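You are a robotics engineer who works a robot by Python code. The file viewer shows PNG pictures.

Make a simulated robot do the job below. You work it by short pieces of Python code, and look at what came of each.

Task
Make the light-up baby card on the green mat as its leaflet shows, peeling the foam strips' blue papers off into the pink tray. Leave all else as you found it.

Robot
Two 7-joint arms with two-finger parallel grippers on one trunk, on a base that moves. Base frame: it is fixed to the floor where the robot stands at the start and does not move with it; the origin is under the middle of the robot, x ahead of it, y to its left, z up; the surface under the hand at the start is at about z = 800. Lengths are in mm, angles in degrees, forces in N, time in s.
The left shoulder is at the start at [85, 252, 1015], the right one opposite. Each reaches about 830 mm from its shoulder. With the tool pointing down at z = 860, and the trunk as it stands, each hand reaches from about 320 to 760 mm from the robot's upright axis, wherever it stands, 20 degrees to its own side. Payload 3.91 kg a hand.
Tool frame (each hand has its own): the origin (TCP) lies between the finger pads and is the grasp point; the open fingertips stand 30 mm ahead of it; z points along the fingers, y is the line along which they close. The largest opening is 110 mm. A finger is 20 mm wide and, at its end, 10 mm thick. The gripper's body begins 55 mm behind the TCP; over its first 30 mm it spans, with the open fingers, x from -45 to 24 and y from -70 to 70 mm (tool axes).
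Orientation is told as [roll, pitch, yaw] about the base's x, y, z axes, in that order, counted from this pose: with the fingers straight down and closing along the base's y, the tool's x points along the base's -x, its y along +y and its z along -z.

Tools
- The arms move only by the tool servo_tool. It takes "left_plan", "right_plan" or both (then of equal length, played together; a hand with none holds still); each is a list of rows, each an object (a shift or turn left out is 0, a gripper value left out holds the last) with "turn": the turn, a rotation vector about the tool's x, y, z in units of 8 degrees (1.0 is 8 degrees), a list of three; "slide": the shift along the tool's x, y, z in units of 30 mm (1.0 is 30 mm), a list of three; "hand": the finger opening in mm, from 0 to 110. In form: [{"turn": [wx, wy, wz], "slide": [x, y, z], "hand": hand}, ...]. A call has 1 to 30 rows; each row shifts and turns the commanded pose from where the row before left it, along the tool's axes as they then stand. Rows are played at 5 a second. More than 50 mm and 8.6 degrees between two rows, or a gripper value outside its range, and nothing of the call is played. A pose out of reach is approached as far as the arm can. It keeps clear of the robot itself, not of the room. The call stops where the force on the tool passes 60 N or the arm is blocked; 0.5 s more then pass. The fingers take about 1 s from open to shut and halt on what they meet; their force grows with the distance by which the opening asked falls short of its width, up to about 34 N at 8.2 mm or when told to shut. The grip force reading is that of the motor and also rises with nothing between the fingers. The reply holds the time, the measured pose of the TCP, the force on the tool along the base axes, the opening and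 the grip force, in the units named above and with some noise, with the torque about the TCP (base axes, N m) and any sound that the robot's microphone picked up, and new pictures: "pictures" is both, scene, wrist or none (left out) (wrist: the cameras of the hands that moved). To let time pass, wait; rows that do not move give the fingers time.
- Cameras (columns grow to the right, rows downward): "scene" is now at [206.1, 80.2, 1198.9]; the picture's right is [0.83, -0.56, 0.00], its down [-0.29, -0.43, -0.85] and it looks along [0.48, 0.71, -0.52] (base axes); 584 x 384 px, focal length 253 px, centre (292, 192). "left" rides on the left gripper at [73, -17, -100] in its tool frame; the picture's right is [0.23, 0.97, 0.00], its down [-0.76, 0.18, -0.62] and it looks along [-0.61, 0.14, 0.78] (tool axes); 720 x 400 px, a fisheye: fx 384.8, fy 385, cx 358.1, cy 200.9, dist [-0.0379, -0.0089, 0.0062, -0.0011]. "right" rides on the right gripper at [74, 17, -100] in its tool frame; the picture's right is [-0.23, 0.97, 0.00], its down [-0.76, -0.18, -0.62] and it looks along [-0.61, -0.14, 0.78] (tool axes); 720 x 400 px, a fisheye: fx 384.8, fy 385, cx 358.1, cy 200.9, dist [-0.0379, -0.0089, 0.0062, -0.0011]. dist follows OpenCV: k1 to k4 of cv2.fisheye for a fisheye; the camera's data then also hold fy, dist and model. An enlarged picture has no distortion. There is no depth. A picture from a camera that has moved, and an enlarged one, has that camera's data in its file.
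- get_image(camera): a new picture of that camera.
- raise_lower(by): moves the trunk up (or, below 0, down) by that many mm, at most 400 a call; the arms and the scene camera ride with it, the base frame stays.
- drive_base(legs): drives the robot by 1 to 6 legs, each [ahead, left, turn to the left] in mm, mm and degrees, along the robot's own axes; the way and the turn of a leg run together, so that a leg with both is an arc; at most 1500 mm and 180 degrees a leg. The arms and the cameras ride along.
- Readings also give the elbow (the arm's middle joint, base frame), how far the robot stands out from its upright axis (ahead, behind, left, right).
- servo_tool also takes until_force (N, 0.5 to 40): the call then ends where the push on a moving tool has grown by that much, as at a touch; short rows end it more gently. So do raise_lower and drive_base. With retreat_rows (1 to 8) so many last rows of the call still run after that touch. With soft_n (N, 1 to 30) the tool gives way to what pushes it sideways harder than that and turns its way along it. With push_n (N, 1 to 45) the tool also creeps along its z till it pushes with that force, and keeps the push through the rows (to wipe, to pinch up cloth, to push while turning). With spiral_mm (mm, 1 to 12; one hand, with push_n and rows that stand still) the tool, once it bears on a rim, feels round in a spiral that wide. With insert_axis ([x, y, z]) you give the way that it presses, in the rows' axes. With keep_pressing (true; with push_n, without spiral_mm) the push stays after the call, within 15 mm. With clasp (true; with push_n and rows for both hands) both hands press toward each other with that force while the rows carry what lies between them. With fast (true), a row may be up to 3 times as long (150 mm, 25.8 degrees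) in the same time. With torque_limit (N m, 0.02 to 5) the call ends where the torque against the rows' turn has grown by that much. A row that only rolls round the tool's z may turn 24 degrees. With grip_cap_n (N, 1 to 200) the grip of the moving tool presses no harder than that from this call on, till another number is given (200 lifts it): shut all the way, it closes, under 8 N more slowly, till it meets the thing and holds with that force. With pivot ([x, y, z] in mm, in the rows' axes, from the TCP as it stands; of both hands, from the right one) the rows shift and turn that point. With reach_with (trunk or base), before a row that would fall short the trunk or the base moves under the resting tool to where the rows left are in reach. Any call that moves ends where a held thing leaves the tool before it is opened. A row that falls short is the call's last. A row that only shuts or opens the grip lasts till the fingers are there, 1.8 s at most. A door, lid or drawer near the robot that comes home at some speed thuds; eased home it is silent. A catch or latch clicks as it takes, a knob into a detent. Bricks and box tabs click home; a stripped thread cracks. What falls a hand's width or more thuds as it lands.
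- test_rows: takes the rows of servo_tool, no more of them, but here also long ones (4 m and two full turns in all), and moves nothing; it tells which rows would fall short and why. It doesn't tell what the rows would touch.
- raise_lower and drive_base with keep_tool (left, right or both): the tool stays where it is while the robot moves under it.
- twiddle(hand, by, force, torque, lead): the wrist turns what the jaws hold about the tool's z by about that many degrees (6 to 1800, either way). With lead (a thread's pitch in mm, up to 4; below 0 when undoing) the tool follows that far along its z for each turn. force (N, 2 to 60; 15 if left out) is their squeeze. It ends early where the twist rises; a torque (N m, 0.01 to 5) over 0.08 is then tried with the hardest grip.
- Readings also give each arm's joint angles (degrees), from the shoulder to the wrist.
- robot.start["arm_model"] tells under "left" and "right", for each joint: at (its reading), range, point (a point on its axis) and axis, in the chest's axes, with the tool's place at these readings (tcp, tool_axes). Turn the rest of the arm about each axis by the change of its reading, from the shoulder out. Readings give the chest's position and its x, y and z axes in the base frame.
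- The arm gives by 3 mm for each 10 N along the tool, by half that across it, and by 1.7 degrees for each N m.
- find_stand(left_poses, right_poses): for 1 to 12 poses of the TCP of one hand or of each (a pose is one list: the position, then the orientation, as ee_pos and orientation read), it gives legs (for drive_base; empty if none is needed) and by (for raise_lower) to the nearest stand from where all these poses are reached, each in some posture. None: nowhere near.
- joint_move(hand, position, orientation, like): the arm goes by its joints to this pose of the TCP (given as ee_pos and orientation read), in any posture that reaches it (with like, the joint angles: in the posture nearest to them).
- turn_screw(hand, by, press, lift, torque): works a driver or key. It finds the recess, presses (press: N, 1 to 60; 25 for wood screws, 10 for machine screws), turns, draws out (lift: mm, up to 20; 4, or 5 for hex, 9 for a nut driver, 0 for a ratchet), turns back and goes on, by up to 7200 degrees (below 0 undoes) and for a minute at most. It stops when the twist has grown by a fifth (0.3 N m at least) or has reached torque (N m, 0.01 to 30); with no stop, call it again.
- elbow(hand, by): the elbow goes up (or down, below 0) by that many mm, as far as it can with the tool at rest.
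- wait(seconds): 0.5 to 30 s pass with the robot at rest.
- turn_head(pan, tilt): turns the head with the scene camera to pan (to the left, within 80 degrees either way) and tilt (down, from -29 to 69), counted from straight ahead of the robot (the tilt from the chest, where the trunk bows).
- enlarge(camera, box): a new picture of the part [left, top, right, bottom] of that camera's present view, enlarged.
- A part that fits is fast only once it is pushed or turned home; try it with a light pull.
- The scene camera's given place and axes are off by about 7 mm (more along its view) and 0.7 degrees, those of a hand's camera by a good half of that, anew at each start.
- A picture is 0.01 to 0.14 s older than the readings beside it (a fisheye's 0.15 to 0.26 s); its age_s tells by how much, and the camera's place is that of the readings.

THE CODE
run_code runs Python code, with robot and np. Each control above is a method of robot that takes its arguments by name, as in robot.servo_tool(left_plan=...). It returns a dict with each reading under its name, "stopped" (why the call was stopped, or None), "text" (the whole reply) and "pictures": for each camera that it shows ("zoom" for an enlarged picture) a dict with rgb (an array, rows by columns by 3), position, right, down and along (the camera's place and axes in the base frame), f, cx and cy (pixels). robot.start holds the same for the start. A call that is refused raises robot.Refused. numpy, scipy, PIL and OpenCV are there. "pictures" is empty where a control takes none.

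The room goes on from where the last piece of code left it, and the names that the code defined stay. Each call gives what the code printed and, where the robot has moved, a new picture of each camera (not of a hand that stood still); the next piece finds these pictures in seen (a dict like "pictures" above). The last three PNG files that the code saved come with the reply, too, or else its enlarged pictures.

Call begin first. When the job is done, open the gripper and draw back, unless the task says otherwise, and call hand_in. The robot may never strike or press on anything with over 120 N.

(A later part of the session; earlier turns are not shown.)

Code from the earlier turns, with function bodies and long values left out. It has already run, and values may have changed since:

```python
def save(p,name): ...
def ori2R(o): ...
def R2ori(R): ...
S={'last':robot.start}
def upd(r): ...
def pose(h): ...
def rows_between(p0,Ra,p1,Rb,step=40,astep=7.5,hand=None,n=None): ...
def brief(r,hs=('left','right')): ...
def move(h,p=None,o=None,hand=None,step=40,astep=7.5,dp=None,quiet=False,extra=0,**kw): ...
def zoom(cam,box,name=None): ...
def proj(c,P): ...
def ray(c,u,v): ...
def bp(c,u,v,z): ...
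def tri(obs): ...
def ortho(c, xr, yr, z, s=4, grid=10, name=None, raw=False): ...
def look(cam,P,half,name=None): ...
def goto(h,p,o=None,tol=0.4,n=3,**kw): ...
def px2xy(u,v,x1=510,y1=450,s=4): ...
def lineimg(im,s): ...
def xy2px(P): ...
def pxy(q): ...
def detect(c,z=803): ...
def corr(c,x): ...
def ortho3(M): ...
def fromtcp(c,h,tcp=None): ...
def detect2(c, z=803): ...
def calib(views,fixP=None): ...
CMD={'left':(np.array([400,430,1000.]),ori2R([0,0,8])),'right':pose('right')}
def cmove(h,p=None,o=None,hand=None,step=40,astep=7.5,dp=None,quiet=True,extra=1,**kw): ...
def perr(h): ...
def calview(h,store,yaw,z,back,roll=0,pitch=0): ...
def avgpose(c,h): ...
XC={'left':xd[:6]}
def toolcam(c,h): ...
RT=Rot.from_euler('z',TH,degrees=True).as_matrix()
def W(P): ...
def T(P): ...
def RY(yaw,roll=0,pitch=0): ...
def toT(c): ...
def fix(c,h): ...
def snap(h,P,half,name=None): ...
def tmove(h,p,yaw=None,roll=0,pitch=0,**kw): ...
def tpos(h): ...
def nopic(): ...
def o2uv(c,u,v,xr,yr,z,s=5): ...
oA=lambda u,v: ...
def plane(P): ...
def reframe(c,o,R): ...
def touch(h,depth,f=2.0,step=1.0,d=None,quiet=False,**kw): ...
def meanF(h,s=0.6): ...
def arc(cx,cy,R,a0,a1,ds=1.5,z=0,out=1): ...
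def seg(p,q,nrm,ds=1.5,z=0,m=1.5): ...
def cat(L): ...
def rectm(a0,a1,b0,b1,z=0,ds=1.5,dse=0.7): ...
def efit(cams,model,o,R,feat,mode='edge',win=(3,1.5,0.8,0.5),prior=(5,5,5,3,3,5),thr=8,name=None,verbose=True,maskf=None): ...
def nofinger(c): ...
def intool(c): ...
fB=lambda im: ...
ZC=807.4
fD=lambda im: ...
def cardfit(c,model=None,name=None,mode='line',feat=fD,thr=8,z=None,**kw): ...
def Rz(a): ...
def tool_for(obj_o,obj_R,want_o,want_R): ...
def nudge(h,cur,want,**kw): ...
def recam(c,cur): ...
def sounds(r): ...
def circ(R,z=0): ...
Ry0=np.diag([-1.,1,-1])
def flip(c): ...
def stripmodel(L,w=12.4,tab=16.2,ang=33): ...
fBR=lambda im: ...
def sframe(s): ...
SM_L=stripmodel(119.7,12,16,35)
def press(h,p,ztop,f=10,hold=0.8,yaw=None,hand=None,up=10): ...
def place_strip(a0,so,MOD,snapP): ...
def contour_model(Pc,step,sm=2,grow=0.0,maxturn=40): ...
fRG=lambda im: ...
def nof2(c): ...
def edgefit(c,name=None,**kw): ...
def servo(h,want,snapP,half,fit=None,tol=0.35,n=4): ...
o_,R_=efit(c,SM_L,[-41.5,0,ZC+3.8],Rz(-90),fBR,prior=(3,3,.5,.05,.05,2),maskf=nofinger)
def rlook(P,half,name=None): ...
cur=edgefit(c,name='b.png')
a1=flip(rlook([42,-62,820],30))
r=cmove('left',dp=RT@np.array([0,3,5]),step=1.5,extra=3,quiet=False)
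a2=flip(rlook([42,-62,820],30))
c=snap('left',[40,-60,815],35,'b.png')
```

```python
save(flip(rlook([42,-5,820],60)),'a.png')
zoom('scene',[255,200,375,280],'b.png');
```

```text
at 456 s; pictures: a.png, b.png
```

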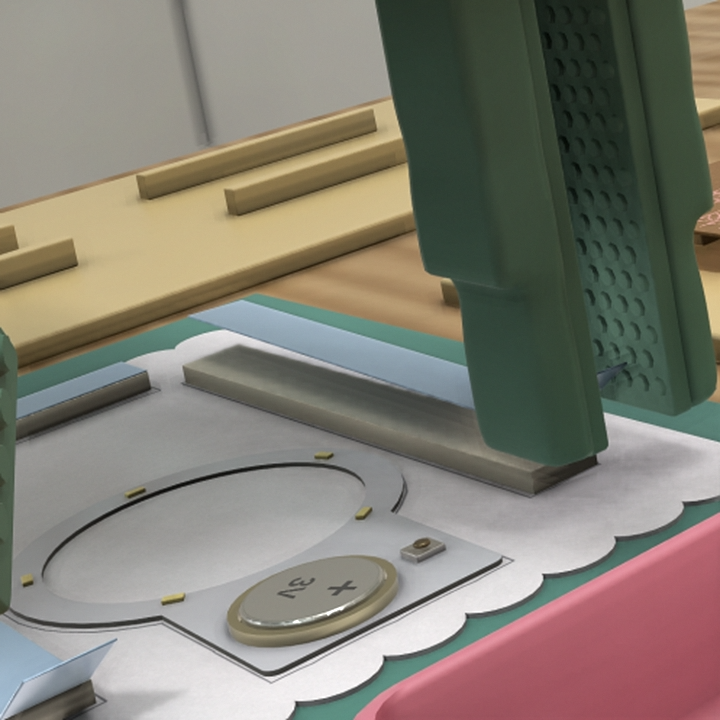

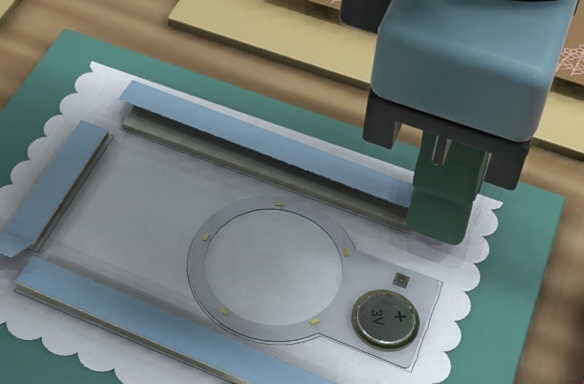

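```python
r=cmove('left',dp=[0,0,45],step=6,extra=1,quiet=False)
r=tmove('right',[-60,-400,960],20,pitch=-15)
r=tmove('right',[-30,-450,980],0,pitch=0)
r=tmove('left',[30,-180,905],90,step=20,extra=3,quiet=False)
P1=fix(robot.get_image(camera='left')['pictures']['left'],'left')
r=tmove('left',[30,-262,905],90,step=20,extra=3,quiet=False)
P2=fix(robot.get_image(camera='left')['pictures']['left'],'left')
save(np.vstack([P1['rgb'],P2['rgb']]),'a.png')
save(np.vstack([ortho(c,(-50,110),(-330,-100),833,s=3,grid=20) for c in (P1,P2)]),'b.png')
```

```text
t=457.9 stop=None
 left p=[468.7, 280.2, 893.3] o=[0.2, -0.4, 98.6] F=[-0.2, -0.3, 0.2] T=[0.04, 0.04, 0.01] gap=11.4 gf=6.9
  | left joints allow a turn about the tool's z of: [150.0, -190.0]
t=463.1 stop=None
 left p=[474.4, 169.5, 906.9] o=[0.0, 0.4, 98.7] F=[0.0, 0.4, 0.0] T=[-0.01, 0.0, -0.01] gap=11.4 gf=6.6
  | left joints allow a turn about the tool's z of: [160.0, -180.0]
t=464.8 stop=None
 left p=[485.5, 85.5, 906.9] o=[0.0, 0.4, 98.6] F=[-0.3, 0.2, 0.4] T=[0.03, 0.03, -0.01] gap=11.4 gf=7.2
  | left joints allow a turn about the tool's z of: [150.0, -180.0]
at 465 s; pictures: scene, right, left, a.png, b.png
```

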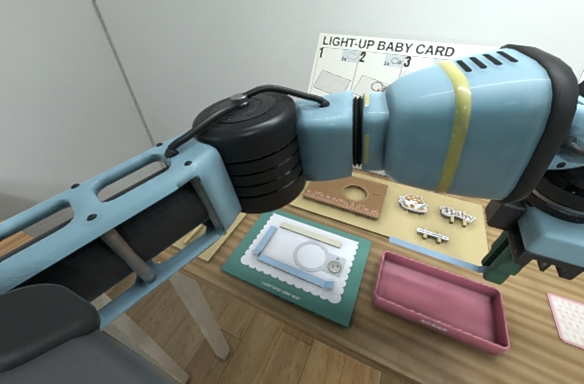

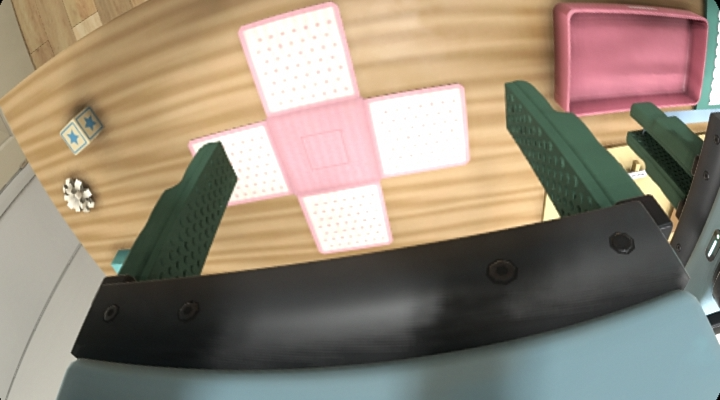

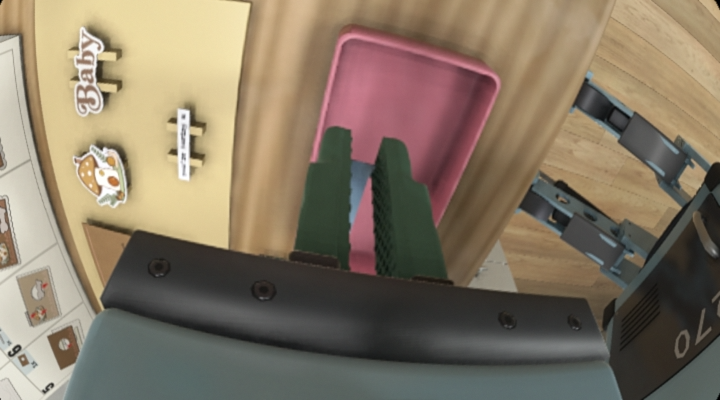

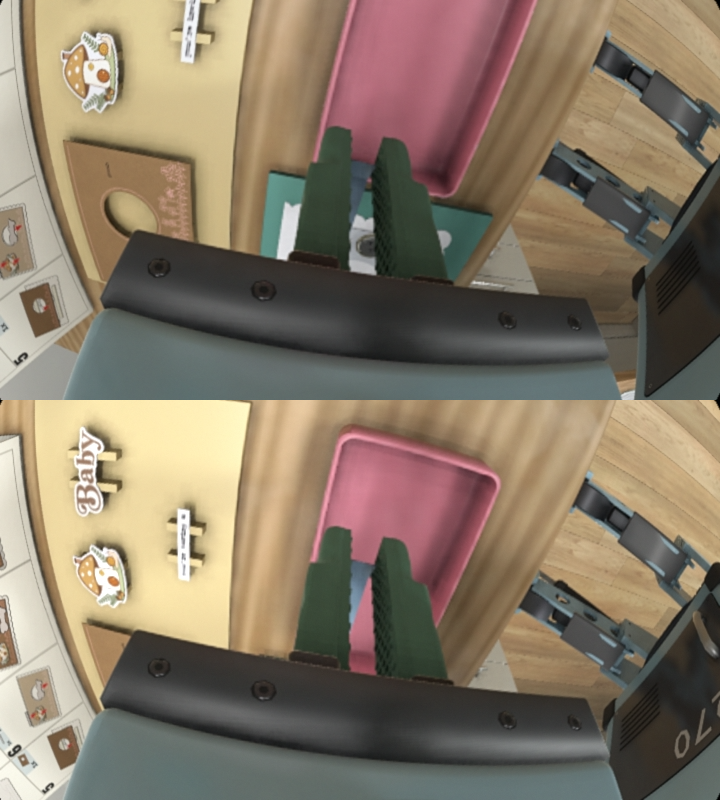

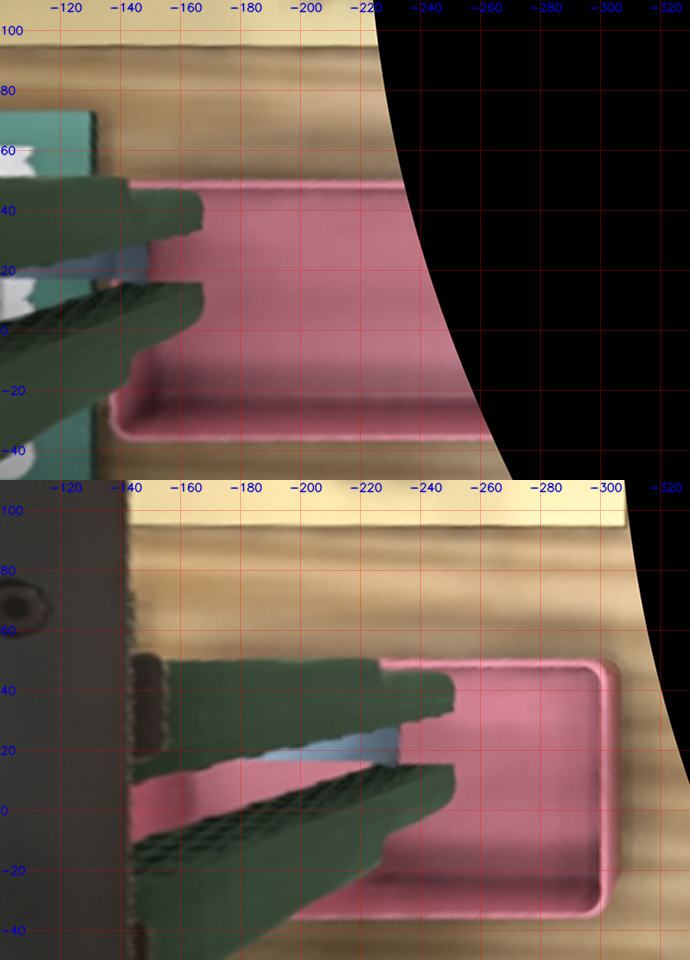

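```python
s0=toT(corr(robot.start['pictures']['left'],XC['left']))
print(tri([(s0,56,101),(P2,498,77)]),tri([(s0,72,166),(P2,343,30)]),tri([(s0,182,85),(P1,453,196)]))
sc=toT(robot.get_image(camera='scene')['pictures']['scene'])
rc=toT(robot.get_image(camera='right')['pictures']['right'])
print(tri([(rc,558,6),(P2,498,77)]),tri([(rc,561,111),(P2,343,30)]))
print(S['last']['left_joint angles'])
zoom('scene',[360,215,540,360],'a.png');
```

```text
(array([ -35.77246412, -298.80349413,  824.85718901]), array([0.98, 0.98])) (array([  49.95760775, -300.56055656,  827.10617507]), array([1.61, 1.61])) (array([ -43.40263325, -128.67902134,  818.25894308]), array([1.01, 1.01]))
(array([ -43.92370875, -294.93861508,  810.83575922]), array([1.15, 1.15])) (array([  47.13775962, -295.93843064,  813.25953151]), array([2.55, 2.55]))
[129.3, -11.4, -81.1, 64.9, -89.3, 98.8, -12.9]
at 465 s; pictures: a.png
```

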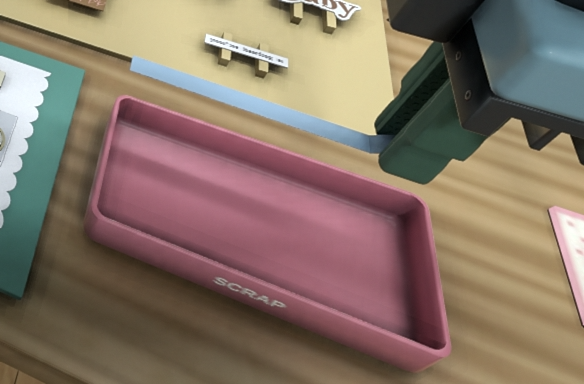

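```python
save(np.vstack([ortho(c,(-50,70),(-330,-100),824,s=3,grid=20) for c in (P1,P2,s0)]),'b.png')
r=tmove('left',[22,-278,880],90,step=15,extra=2,quiet=False); print(r['left_joint angles'])
r=tmove('left',[22,-278,860],90,step=8,extra=2)
zoom('scene',[360,215,540,360],'a.png');
```

```text
t=465.7 stop=None
 left p=[480.8, 75.1, 887.9] o=[0.0, 0.4, 98.6] F=[-0.4, -0.1, -0.6] T=[-0.02, -0.03, 0.02] gap=11.4 gf=7.1
  | left hand out of reach, approached as far as the arm can: row 3 (row 3: the arm would meet the robot's body; short by 7.0 mm and 0.0 degrees)
  | left joints allow a turn about the tool's z of: [160.0, -140.0]
[127.7, -12.9, -82.4, 64.4, -90.3, 97.2, -12.1]
at 467 s; pictures: scene, left, b.png, a.png
```

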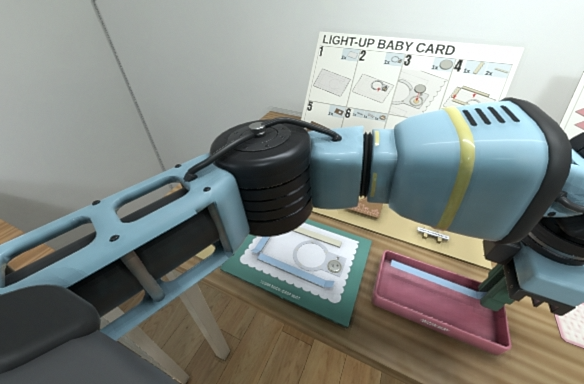

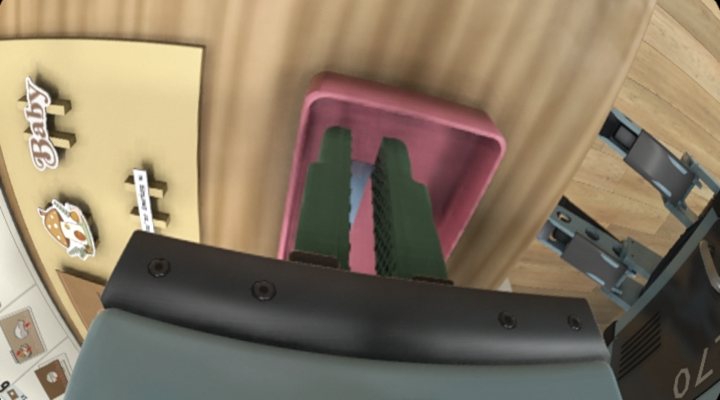

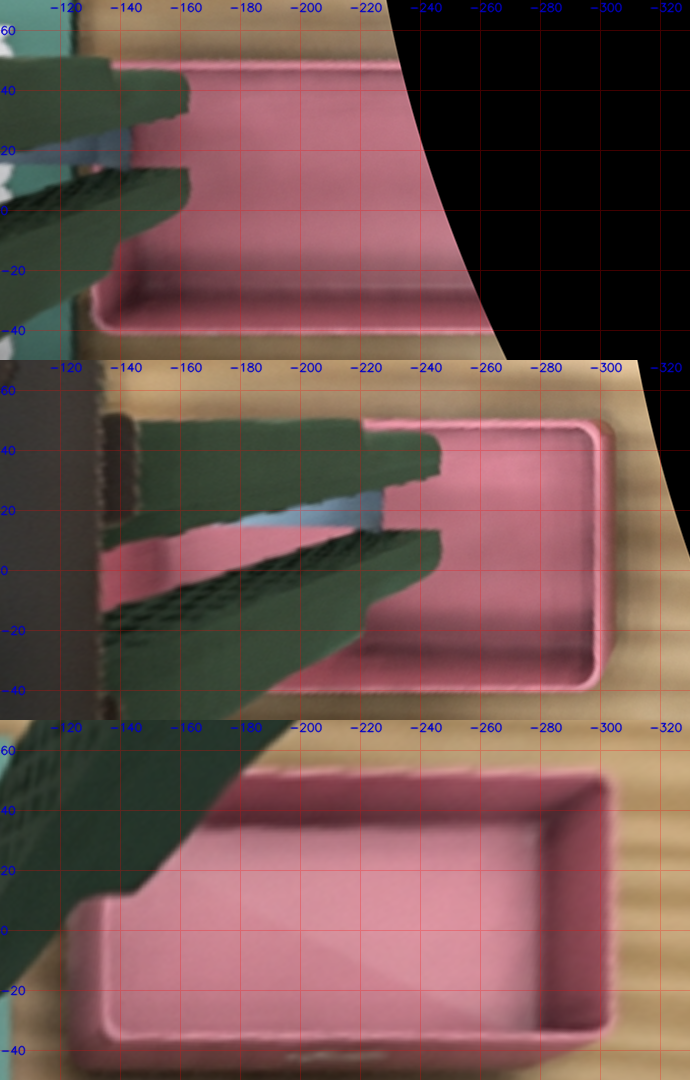

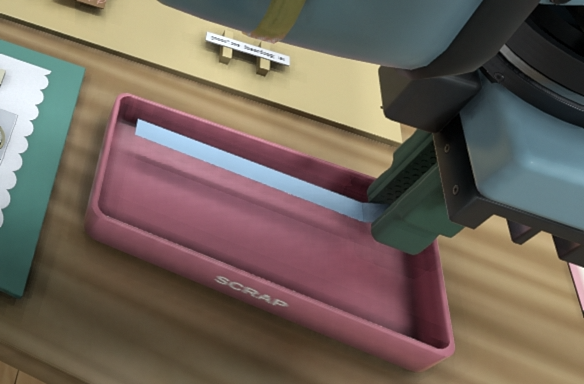

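```python
print(tpos('left'),S['last']['left_elbow'])
r=touch('left',20,2,1.0); print(sounds(r))
r=cmove('left',hand=20,extra=4,quiet=False)
zoom('scene',[360,215,540,360],'a.png')
r=cmove('left',dp=[0,0,25],step=8,quiet=False)
r=tmove('left',[25,-200,890],90,step=15,quiet=False)
r=tmove('left',[-41.5,-73,870],90,hand=24,step=25,extra=3)
zoom('scene',[360,215,540,360],'b.png');
```

```text
[  22.1 -279.1  859.2] [343.9, 347.1, 1019.6]
touch left [  22.7 -277.5  838.6] F [-0.2, -0.4, 0.6] T [0.03, 0.01, 0.0] gap 11.4 stop None []
[]
t=472.9 stop=None
 left p=[480.0, 71.3, 838.7] o=[-0.1, -0.4, 98.4] F=[-0.2, 0.2, 0.4] T=[0.02, -0.03, -0.04] gap=20.2 gf=0.1
  | left joints allow a turn about the tool's z of: [160.0, -180.0]
t=474.3 stop=None
 left p=[479.8, 70.4, 863.4] o=[-0.1, -0.4, 98.4] F=[-0.6, -0.2, 0.0] T=[-0.02, 0.01, 0.02] gap=20.2 gf=0.1
  | left joints allow a turn about the tool's z of: [80.0, -180.0]
t=475.9 stop=None
 left p=[471.3, 146.4, 889.6] o=[-0.2, -0.3, 98.6] F=[0.7, 0.4, 0.0] T=[0.01, 0.03, 0.04] gap=20.2 gf=0.1
  | left joints allow a turn about the tool's z of: [160.0, -180.0]
at 478 s; pictures: scene, left, a.png, b.png
```

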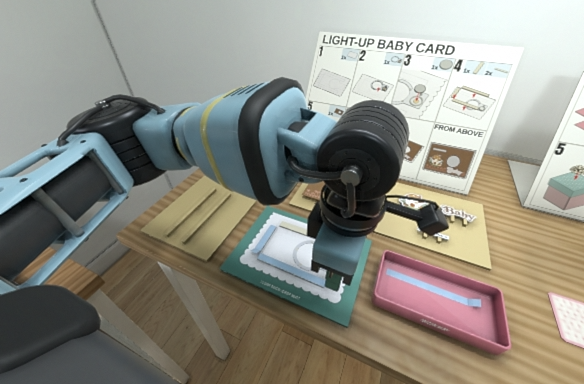

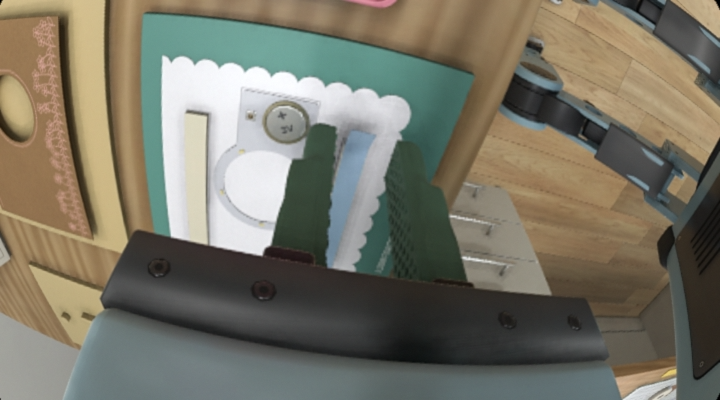

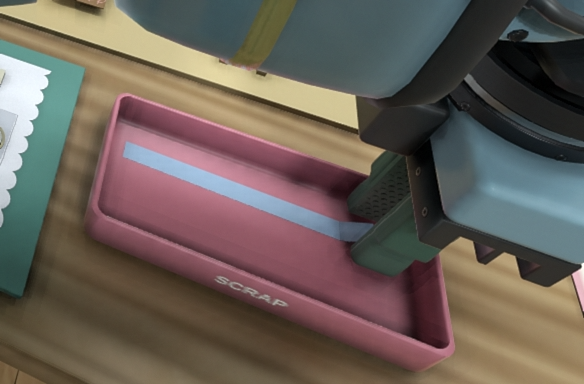

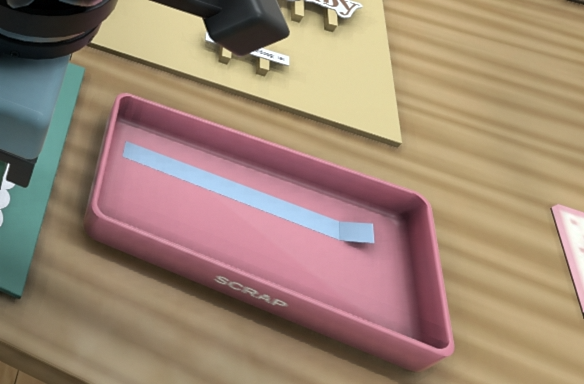

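```python
c=snap('left',[-20,-50,ZC],60); cur=edgefit(c); print(cur[0])
o_,R_=efit(recam(c,cur),SM_L,[-41.6,0.2,ZC+4],Rz(-90.5),fBR,prior=(1,1,.5,.05,.05,1),maskf=nofinger); root=o_+R_@[60,0,0]; print(root)
nudge('left',cur,(np.array([root[0],-73,843.5]),Rz(90)@Ry0),step=5,extra=2)
r=cmove('left',hand=0,grip_cap_n=6,extra=8,quiet=False)
r=cmove('left',dp=RT@np.array([0,2,6]),step=1.5,extra=3,quiet=False)
zoom('scene',[235,210,375,310],'a.png')
c=snap('left',[-30,-50,815],50,'b.png')
```

```text
efit n [151] of 474 med 0.021 x [-0.91  0.32  0.32  0.35  0.01  0.06]
[-40.56113417 -73.08326748 869.57393873]
efit n [127] of 238 med 0.025 x [ 0.29  0.18 -0.15  0.    0.    0.11]
[-41.82950883 -60.08701025 811.24492509]
t=482.6 stop=None
 left p=[385.2, 263.8, 845.0] o=[0.2, -0.3, 98.5] F=[0.2, -0.1, -0.5] T=[-0.03, -0.03, 0.03] gap=11.2 gf=12.1
  | left joints allow a turn about the tool's z of: [170.0, -170.0]
t=484.3 stop=None
 left p=[385.0, 265.9, 851.9] o=[0.2, -0.2, 98.5] F=[-0.5, 0.0, -0.4] T=[0.02, 0.0, 0.02] gap=11.2 gf=12.1
  | left joints allow a turn about the tool's z of: [170.0, -170.0]
at 484 s; pictures: scene, left, a.png, b.png
```

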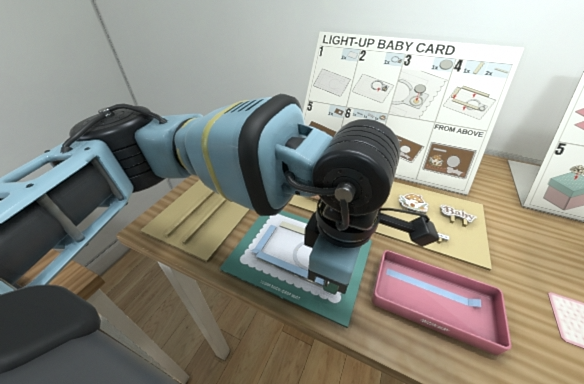

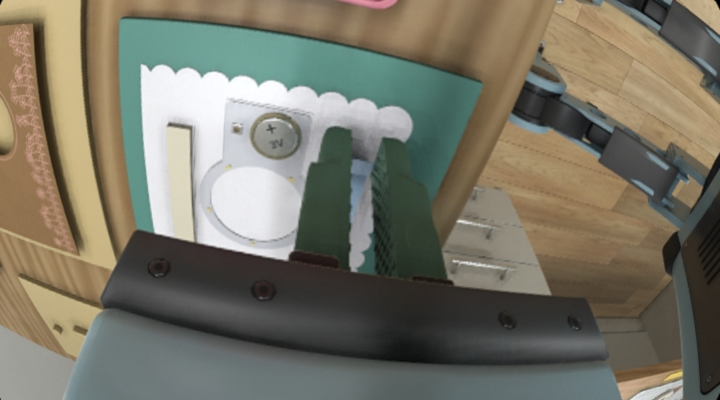

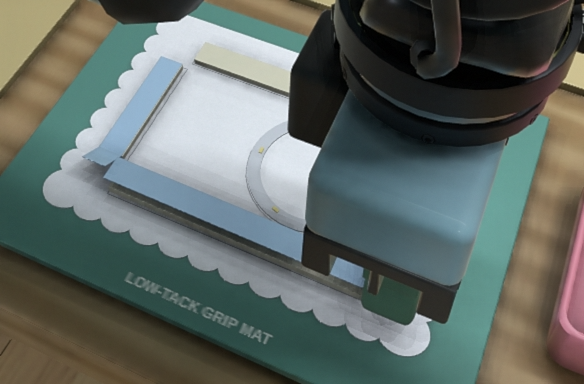

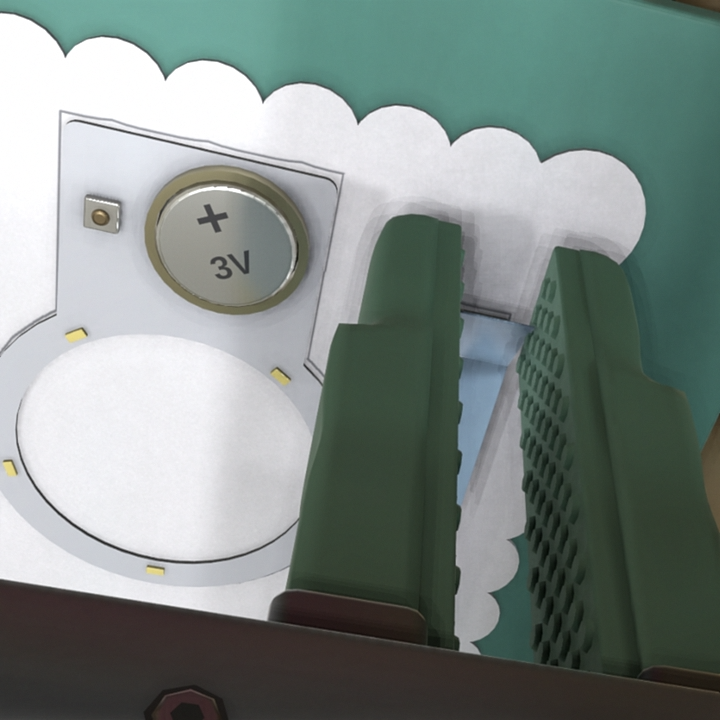

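```python
r=cmove('left',dp=[0,0,12],step=2,extra=2,quiet=False)
zoom('scene',[235,210,375,310],'a.png')
r=cmove('left',dp=[0,0,25],step=5,extra=2,quiet=False)
zoom('scene',[225,200,375,310],'b.png');
```

```text
t=486.1 stop=None
 left p=[386.2, 265.4, 862.9] o=[0.2, -0.3, 98.5] F=[0.5, 0.9, -0.1] T=[0.0, -0.02, -0.01] gap=11.2 gf=12.0
  | left joints allow a turn about the tool's z of: [170.0, -170.0]
t=487.6 stop=None
 left p=[387.4, 266.8, 887.8] o=[0.2, -0.3, 98.5] F=[-0.4, -0.3, 1.0] T=[-0.03, 0.01, -0.01] gap=11.2 gf=11.9
  | left joints allow a turn about the tool's z of: [170.0, -170.0]
at 488 s; pictures: scene, left, a.png, b.png
```

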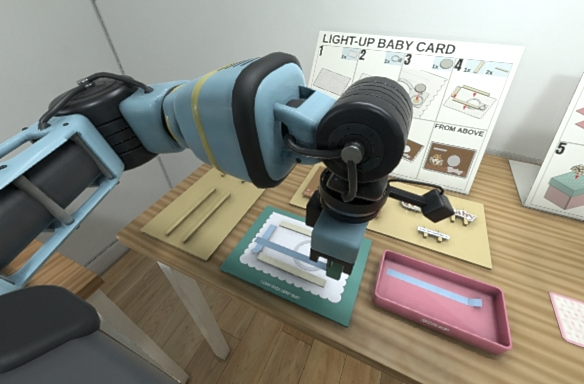

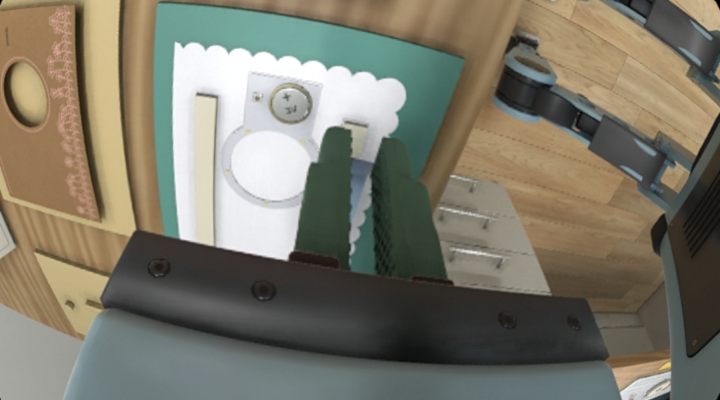

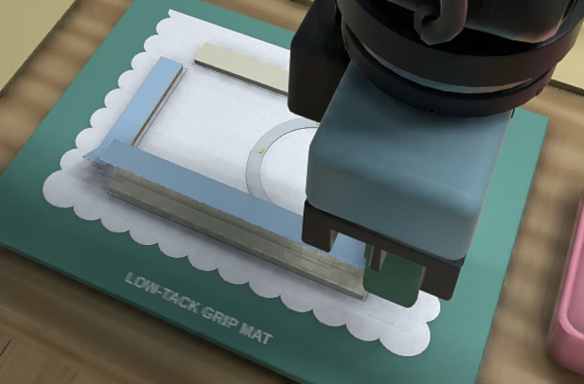

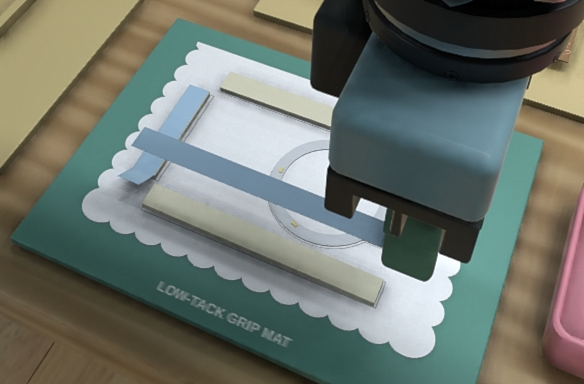

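```python
r=tmove('left',[0,-200,885],90,step=20,extra=0)
r=tmove('left',[-2,-255,872],90,step=12,extra=1)
r=tmove('left',[-4,-277,864],90,step=6,extra=2,quiet=False)
print(tpos('left'),r['left_joint angles'])
zoom('scene',[360,215,540,360],'a.png');
```

```text
t=492.5 stop=None
 left p=[455.6, 69.4, 863.1] o=[0.2, -0.3, 98.5] F=[0.2, -0.3, 1.1] T=[0.02, 0.02, -0.02] gap=11.2 gf=12.6
  | left joints allow a turn about the tool's z of: [160.0, -170.0]
[  -1.7 -275.7  863.1] [127.1, -11.8, -85.2, 71.5, -89.4, 95.1, -6.2]
at 493 s; pictures: scene, left, a.png
```

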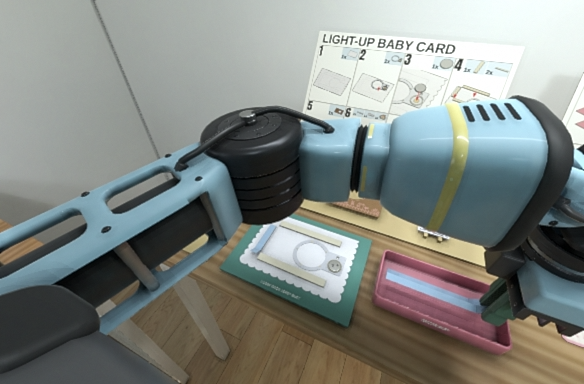

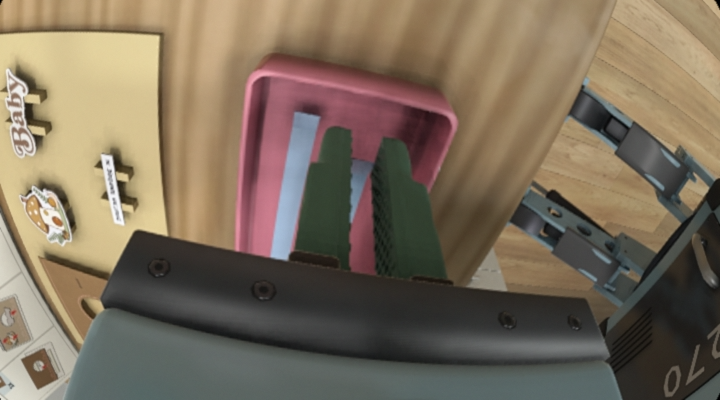

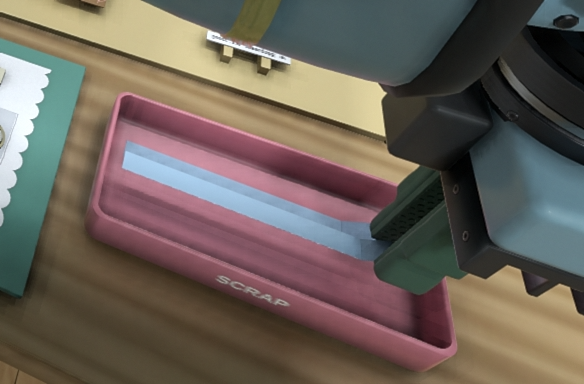

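```python
r=tmove('left',[-7,-277,860],90,step=4,extra=1)
r=touch('left',20,2,1.0); print(sounds(r))
r=cmove('left',hand=18,extra=4,quiet=False)
r=cmove('left',dp=[0,0,25],step=8)
r=tmove('left',[0,-200,890],90,step=15)
zoom('scene',[360,215,540,360],'a.png')
r=tmove('left',[-43.5,69.2,872],0,hand=24,step=30,extra=3,quiet=False); print(r['left_joint angles'])
c=snap('left',[-20,50,ZC],60); cur=edgefit(c,name='b.png'); print(cur[0])
```

```text
touch left [  -8.  -276.1  839.3] F [0.1, 0.2, 0.0] T [-0.02, 0.04, 0.02] gap 11.2 stop None []
[]
t=499.1 stop=None
 left p=[449.6, 68.0, 839.2] o=[0.2, -0.3, 98.5] F=[-1.1, -0.5, 0.0] T=[0.0, -0.01, -0.01] gap=18.3 gf=0.1
  | left joints allow a turn about the tool's z of: [160.0, -180.0]
t=505.0 stop=None
 left p=[361.7, 404.8, 870.8] o=[0.4, 0.1, 8.6] F=[-0.2, 0.8, -0.1] T=[0.04, 0.0, 0.0] gap=24.4 gf=0.0
  | left joints allow a turn about the tool's z of: [60.0, -270.0]
[122.7, 49.4, -77.9, 125.3, -85.2, 99.7, -103.3]
efit n [228] of 474 med 0.026 x [ 1.12  0.74 -1.07  0.   -0.24  0.15]
[-44.31231701  69.31385925 872.81199678]
at 505 s; pictures: scene, left, a.png, b.png
```

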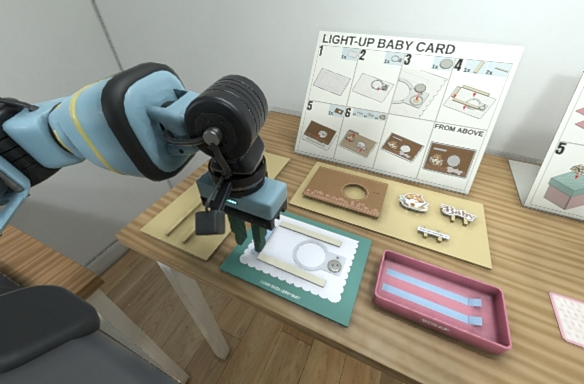

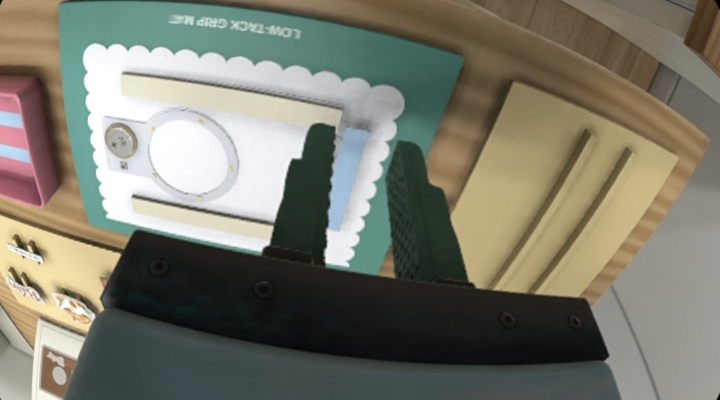

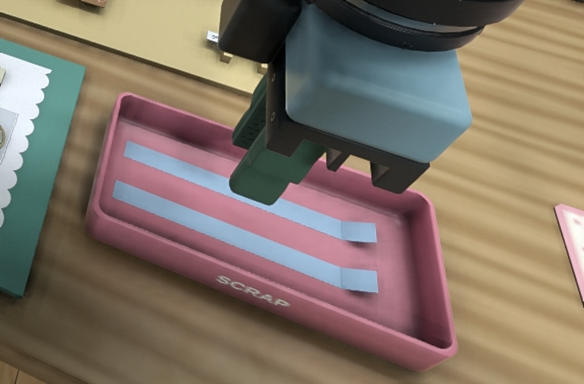

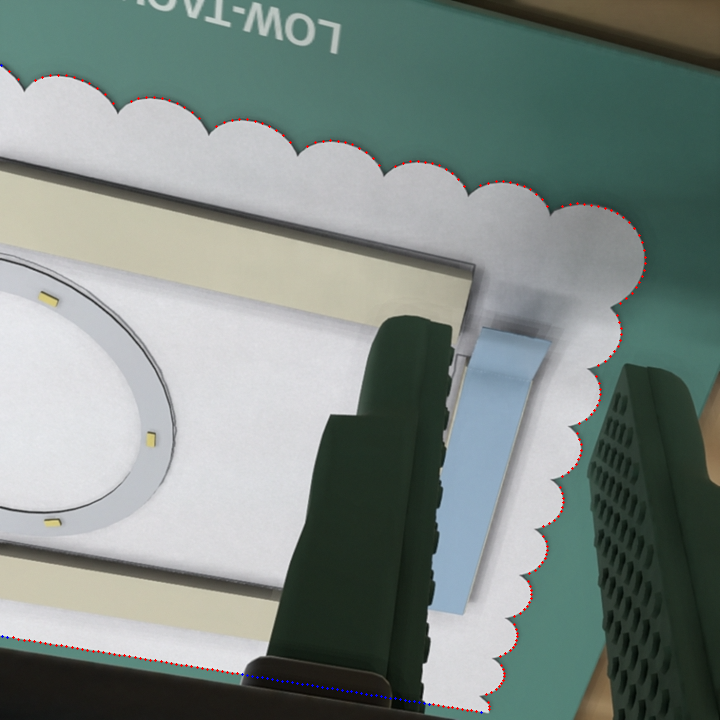

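```python
nudge('left',cur,(np.array([-43,69.2,848]),Ry0),step=6,extra=2)
c=snap('left',[-20,50,ZC],60); cur=edgefit(c); print(cur[0])
nudge('left',cur,(np.array([-43,69.2,844.3]),Ry0),step=2,extra=2)
r=cmove('left',hand=0,grip_cap_n=6,extra=8,quiet=False)
r=cmove('left',dp=RT@np.array([2,0,8]),step=1.5,extra=2,quiet=False)
r=cmove('left',dp=[0,0,10],step=2,extra=2,quiet=False)
c=snap('left',[-20,60,815],50,'a.png')
r=cmove('left',dp=[0,0,22],step=5,extra=2,quiet=False)
c=snap('left',[-20,60,825],60,'b.png')
```

```text
efit n [132] of 474 med 0.033 x [ 0.81 -0.4  -0.44 -0.01 -0.51  0.05]
[-41.73442948  68.39961781 849.10870044]
t=510.6 stop=None
 left p=[364.5, 404.8, 843.6] o=[0.1, -0.7, 8.7] F=[-0.5, -1.3, 0.8] T=[-0.03, 0.01, -0.02] gap=11.4 gf=11.8
  | left joints allow a turn about the tool's z of: [60.0, -270.0]
t=512.3 stop=None
 left p=[365.5, 405.2, 850.8] o=[0.1, -0.7, 8.7] F=[0.3, -0.3, 0.1] T=[-0.02, 0.0, 0.05] gap=11.4 gf=12.1
  | left joints allow a turn about the tool's z of: [60.0, -270.0]
t=513.8 stop=None
 left p=[366.4, 404.7, 861.1] o=[0.1, -0.7, 8.7] F=[0.1, 0.3, 0.6] T=[-0.01, 0.02, -0.02] gap=11.4 gf=11.6
  | left joints allow a turn about the tool's z of: [60.0, -270.0]
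t=515.3 stop=None
 left p=[365.8, 405.3, 884.8] o=[0.1, -0.7, 8.7] F=[0.2, 0.8, 0.0] T=[0.0, 0.03, 0.03] gap=11.4 gf=11.8
  | left joints allow a turn about the tool's z of: [60.0, -270.0]
at 515 s; pictures: scene, left, a.png, b.png
```

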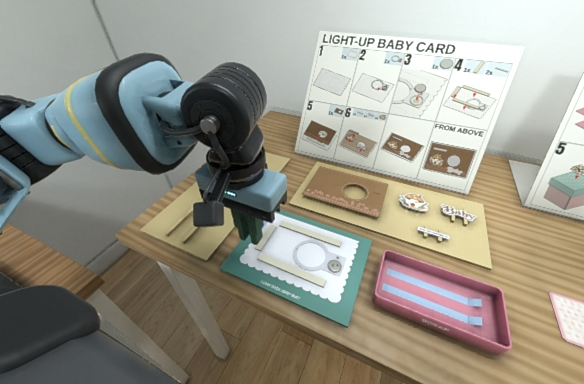

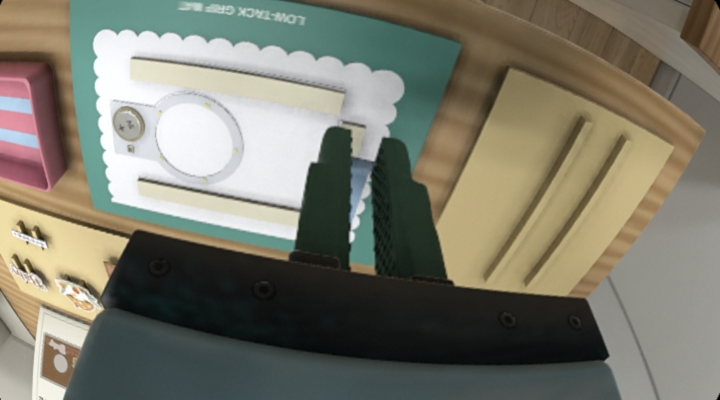

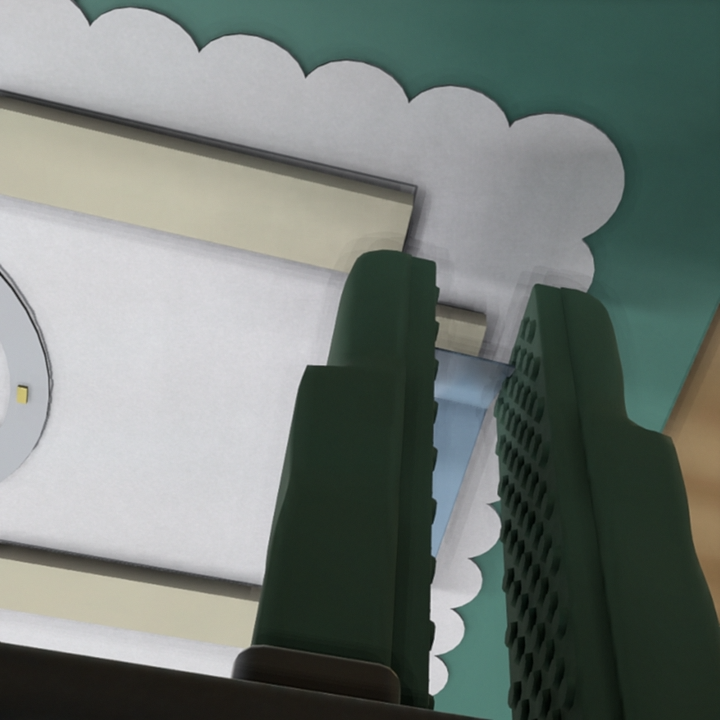

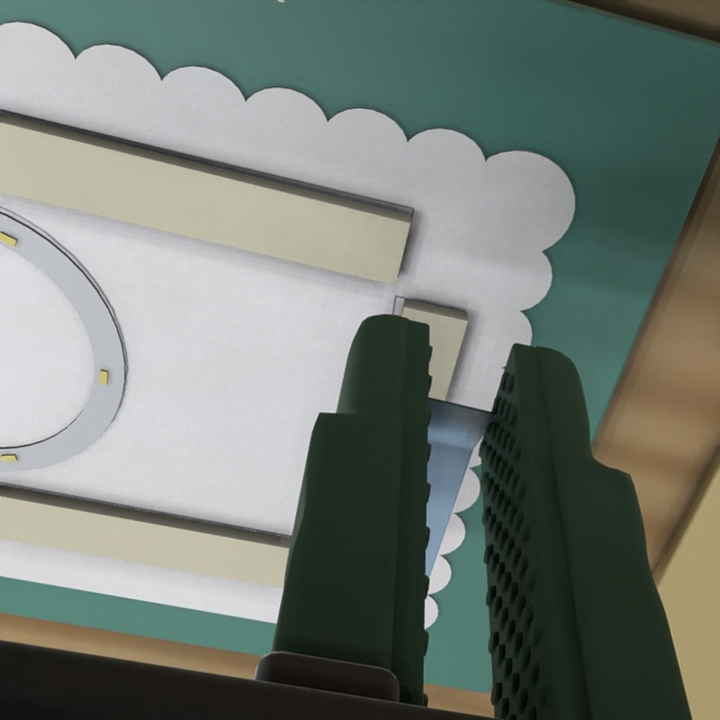

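```python
r=tmove('left',[7.5,-235,885],90,step=20,astep=6,extra=1,quiet=False)
r=tmove('left',[7.5,-235,860],90,step=8,extra=1)
r=touch('left',19,2,1.0); print(sounds(r))
r=cmove('left',hand=18,extra=4,quiet=False)
r=cmove('left',dp=[0,0,45],step=10)
r=tmove('left',[-30,0,920],0,hand=110,step=30,extra=4,grip_cap_n=200)
zoom('scene',[360,215,540,360],'a.png')
c=snap('left',[0,0,ZC],95); cur=edgefit(c); c=recam(c,cur)
ortho(c,(-72,72),(-98,98),ZC+3.7,s=5,name='b.png');
```

```text
t=519.1 stop=None
 left p=[459.2, 110.8, 882.7] o=[0.1, -0.3, 98.5] F=[0.2, 0.6, 1.0] T=[0.0, 0.03, 0.03] gap=11.4 gf=12.1
  | left joints allow a turn about the tool's z of: [160.0, -180.0]
touch left [   7.8 -236.   840.3] F [-0.3, 0.0, -0.5] T [-0.01, -0.01, 0.0] gap 11.4 stop None []
[]
t=526.0 stop=None
 left p=[458.9, 110.1, 840.7] o=[0.2, -0.2, 98.2] F=[0.2, 0.2, -0.3] T=[-0.03, -0.04, 0.02] gap=18.3 gf=0.1
  | left joints allow a turn about the tool's z of: [160.0, -180.0]
efit n [418] of 474 med 0.022 x [-0.3   0.4   0.26 -0.17 -0.23  0.18]
at 531 s; pictures: scene, left, a.png, b.png
```

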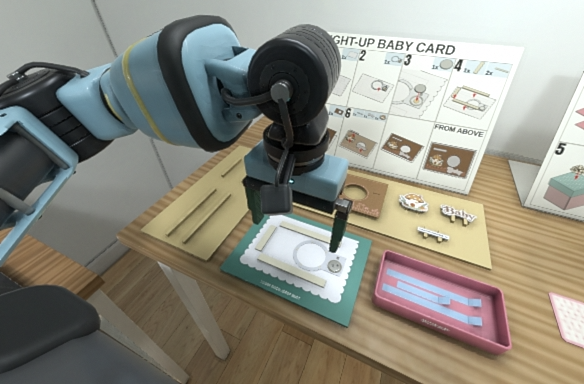

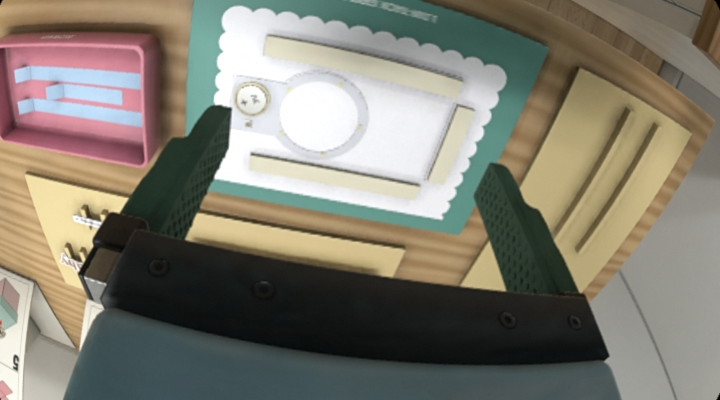

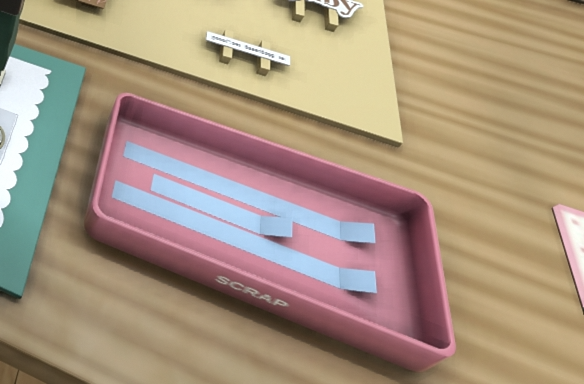

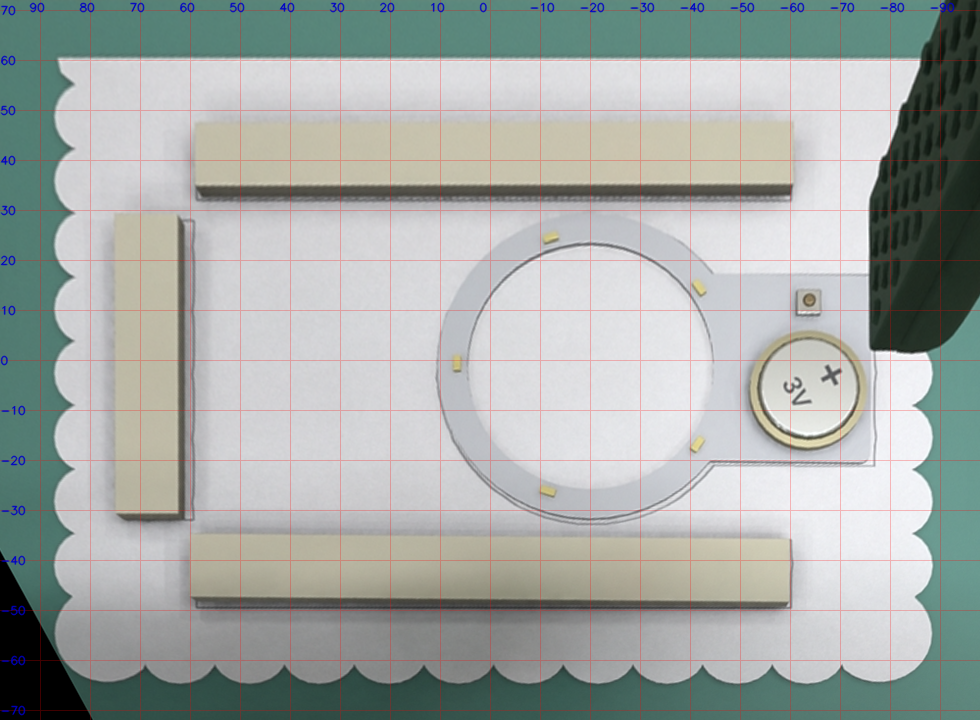

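```python
def boardpose(name=None):
    c=snap('left',[0,-30,ZC],70); cur=edgefit(c,verbose=False); c=recam(c,cur)
    o,R=efit(c,cat([arc(0,0,30.75,42,318),arc(0,0,24.75,0,358,out=-1),seg((25,18.8),(55,18.8),(0,1)),seg((25,-18.8),(55,-18.8),(0,-1))]),[0.2,-19.8,ZC+1],Rz(-90),lambda im:-im[...,0],prior=(2,2,.05,.02,.02,2),maskf=nofinger,win=(2,1,.5),thr=6,verbose=False)
    if name: ortho(c,(-35,35),(-90,20),ZC+1,s=7,name=name)
    print('board',np.round(o,2),np.round(np.degrees(np.arctan2(R[1,0],R[0,0])),2))
tmove('left',[-15,-30,880],0,hand=110,extra=2); boardpose('a.png')
tmove('left',[-6,-63.7,860],0,hand=0,extra=4)
tmove('left',[-6,-63.7,844],step=5,extra=1)
r=touch('left',6,1.5,0.4)
r=cmove('left',dp=[0,0,-1.0],extra=3); print(r.get('left_mean force'))
r=cmove('left',dp=RT@np.array([0,2.5,0]),step=0.5,extra=3); print(r.get('left_mean force'),sounds(r))
cmove('left',dp=[0,0,15],step=4)
tmove('left',[-15,-30,880],0,hand=110,extra=4); boardpose('b.png')
```

```text
board [ -0.59 -19.78 809.43] -89.73
touch left [ -5.9 -64.1 840.7] F [0.9, 0.8, -0.7] T [0.02, 0.02, -0.01] gap 0.0 stop stopped in row 10 (left hand): the force on the tool changed by as much as was asked; the commanded pose now lies on the row's line, as far along as the tool got []
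[0.22, 0.23, 2.22]
[0.33, -1.69, 2.55] []
board [ -0.57 -19.76 809.38] -89.73
at 542 s; pictures: scene, left, a.png, b.png
```

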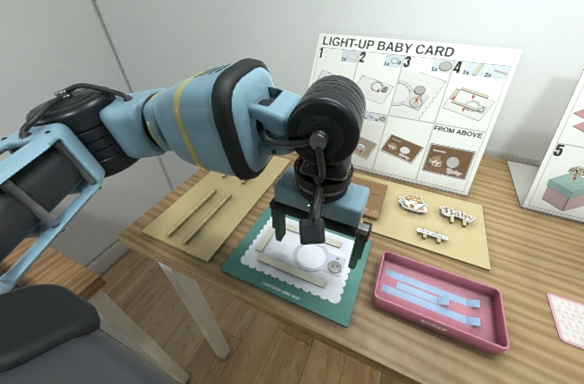

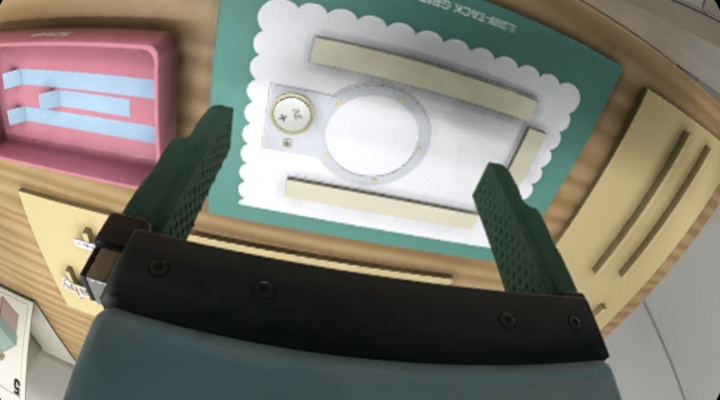

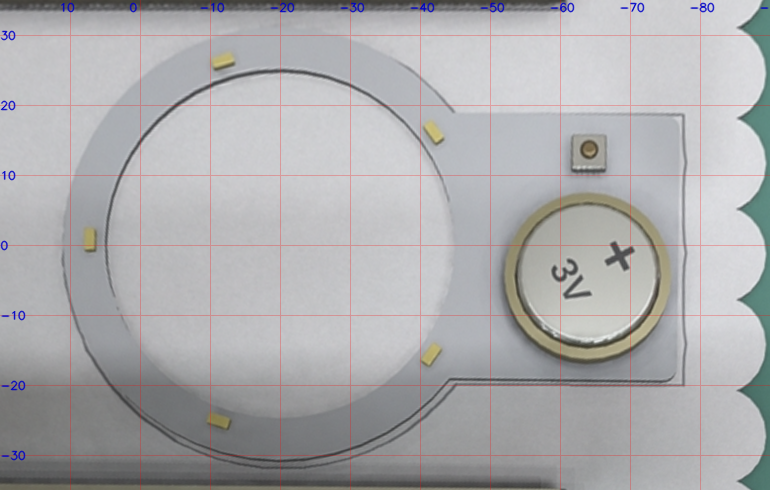

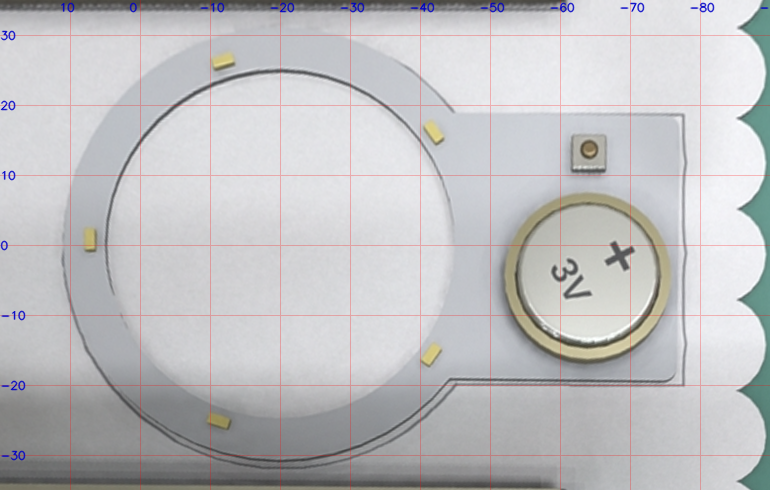

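```python
tmove('left',[60,-10,920],0)
tmove('left',[150,-5,930],0,extra=3)
F1=snap('left',[190,-5,815],95,'a.png')
tmove('left',[170,-40,930],80,extra=3); print(S['last']['left_joint angles'])
F2=snap('left',[190,-5,815],95,'b.png')
save(np.vstack([ortho(c,(115,270),(-110,110),815,s=4) for c in (F1,F2)]),'c.png')
```

```text
[130.2, 11.5, -80.2, 58.3, -91.3, 102.5, -52.4]
at 547 s; pictures: scene, left, a.png, b.png, c.png
```

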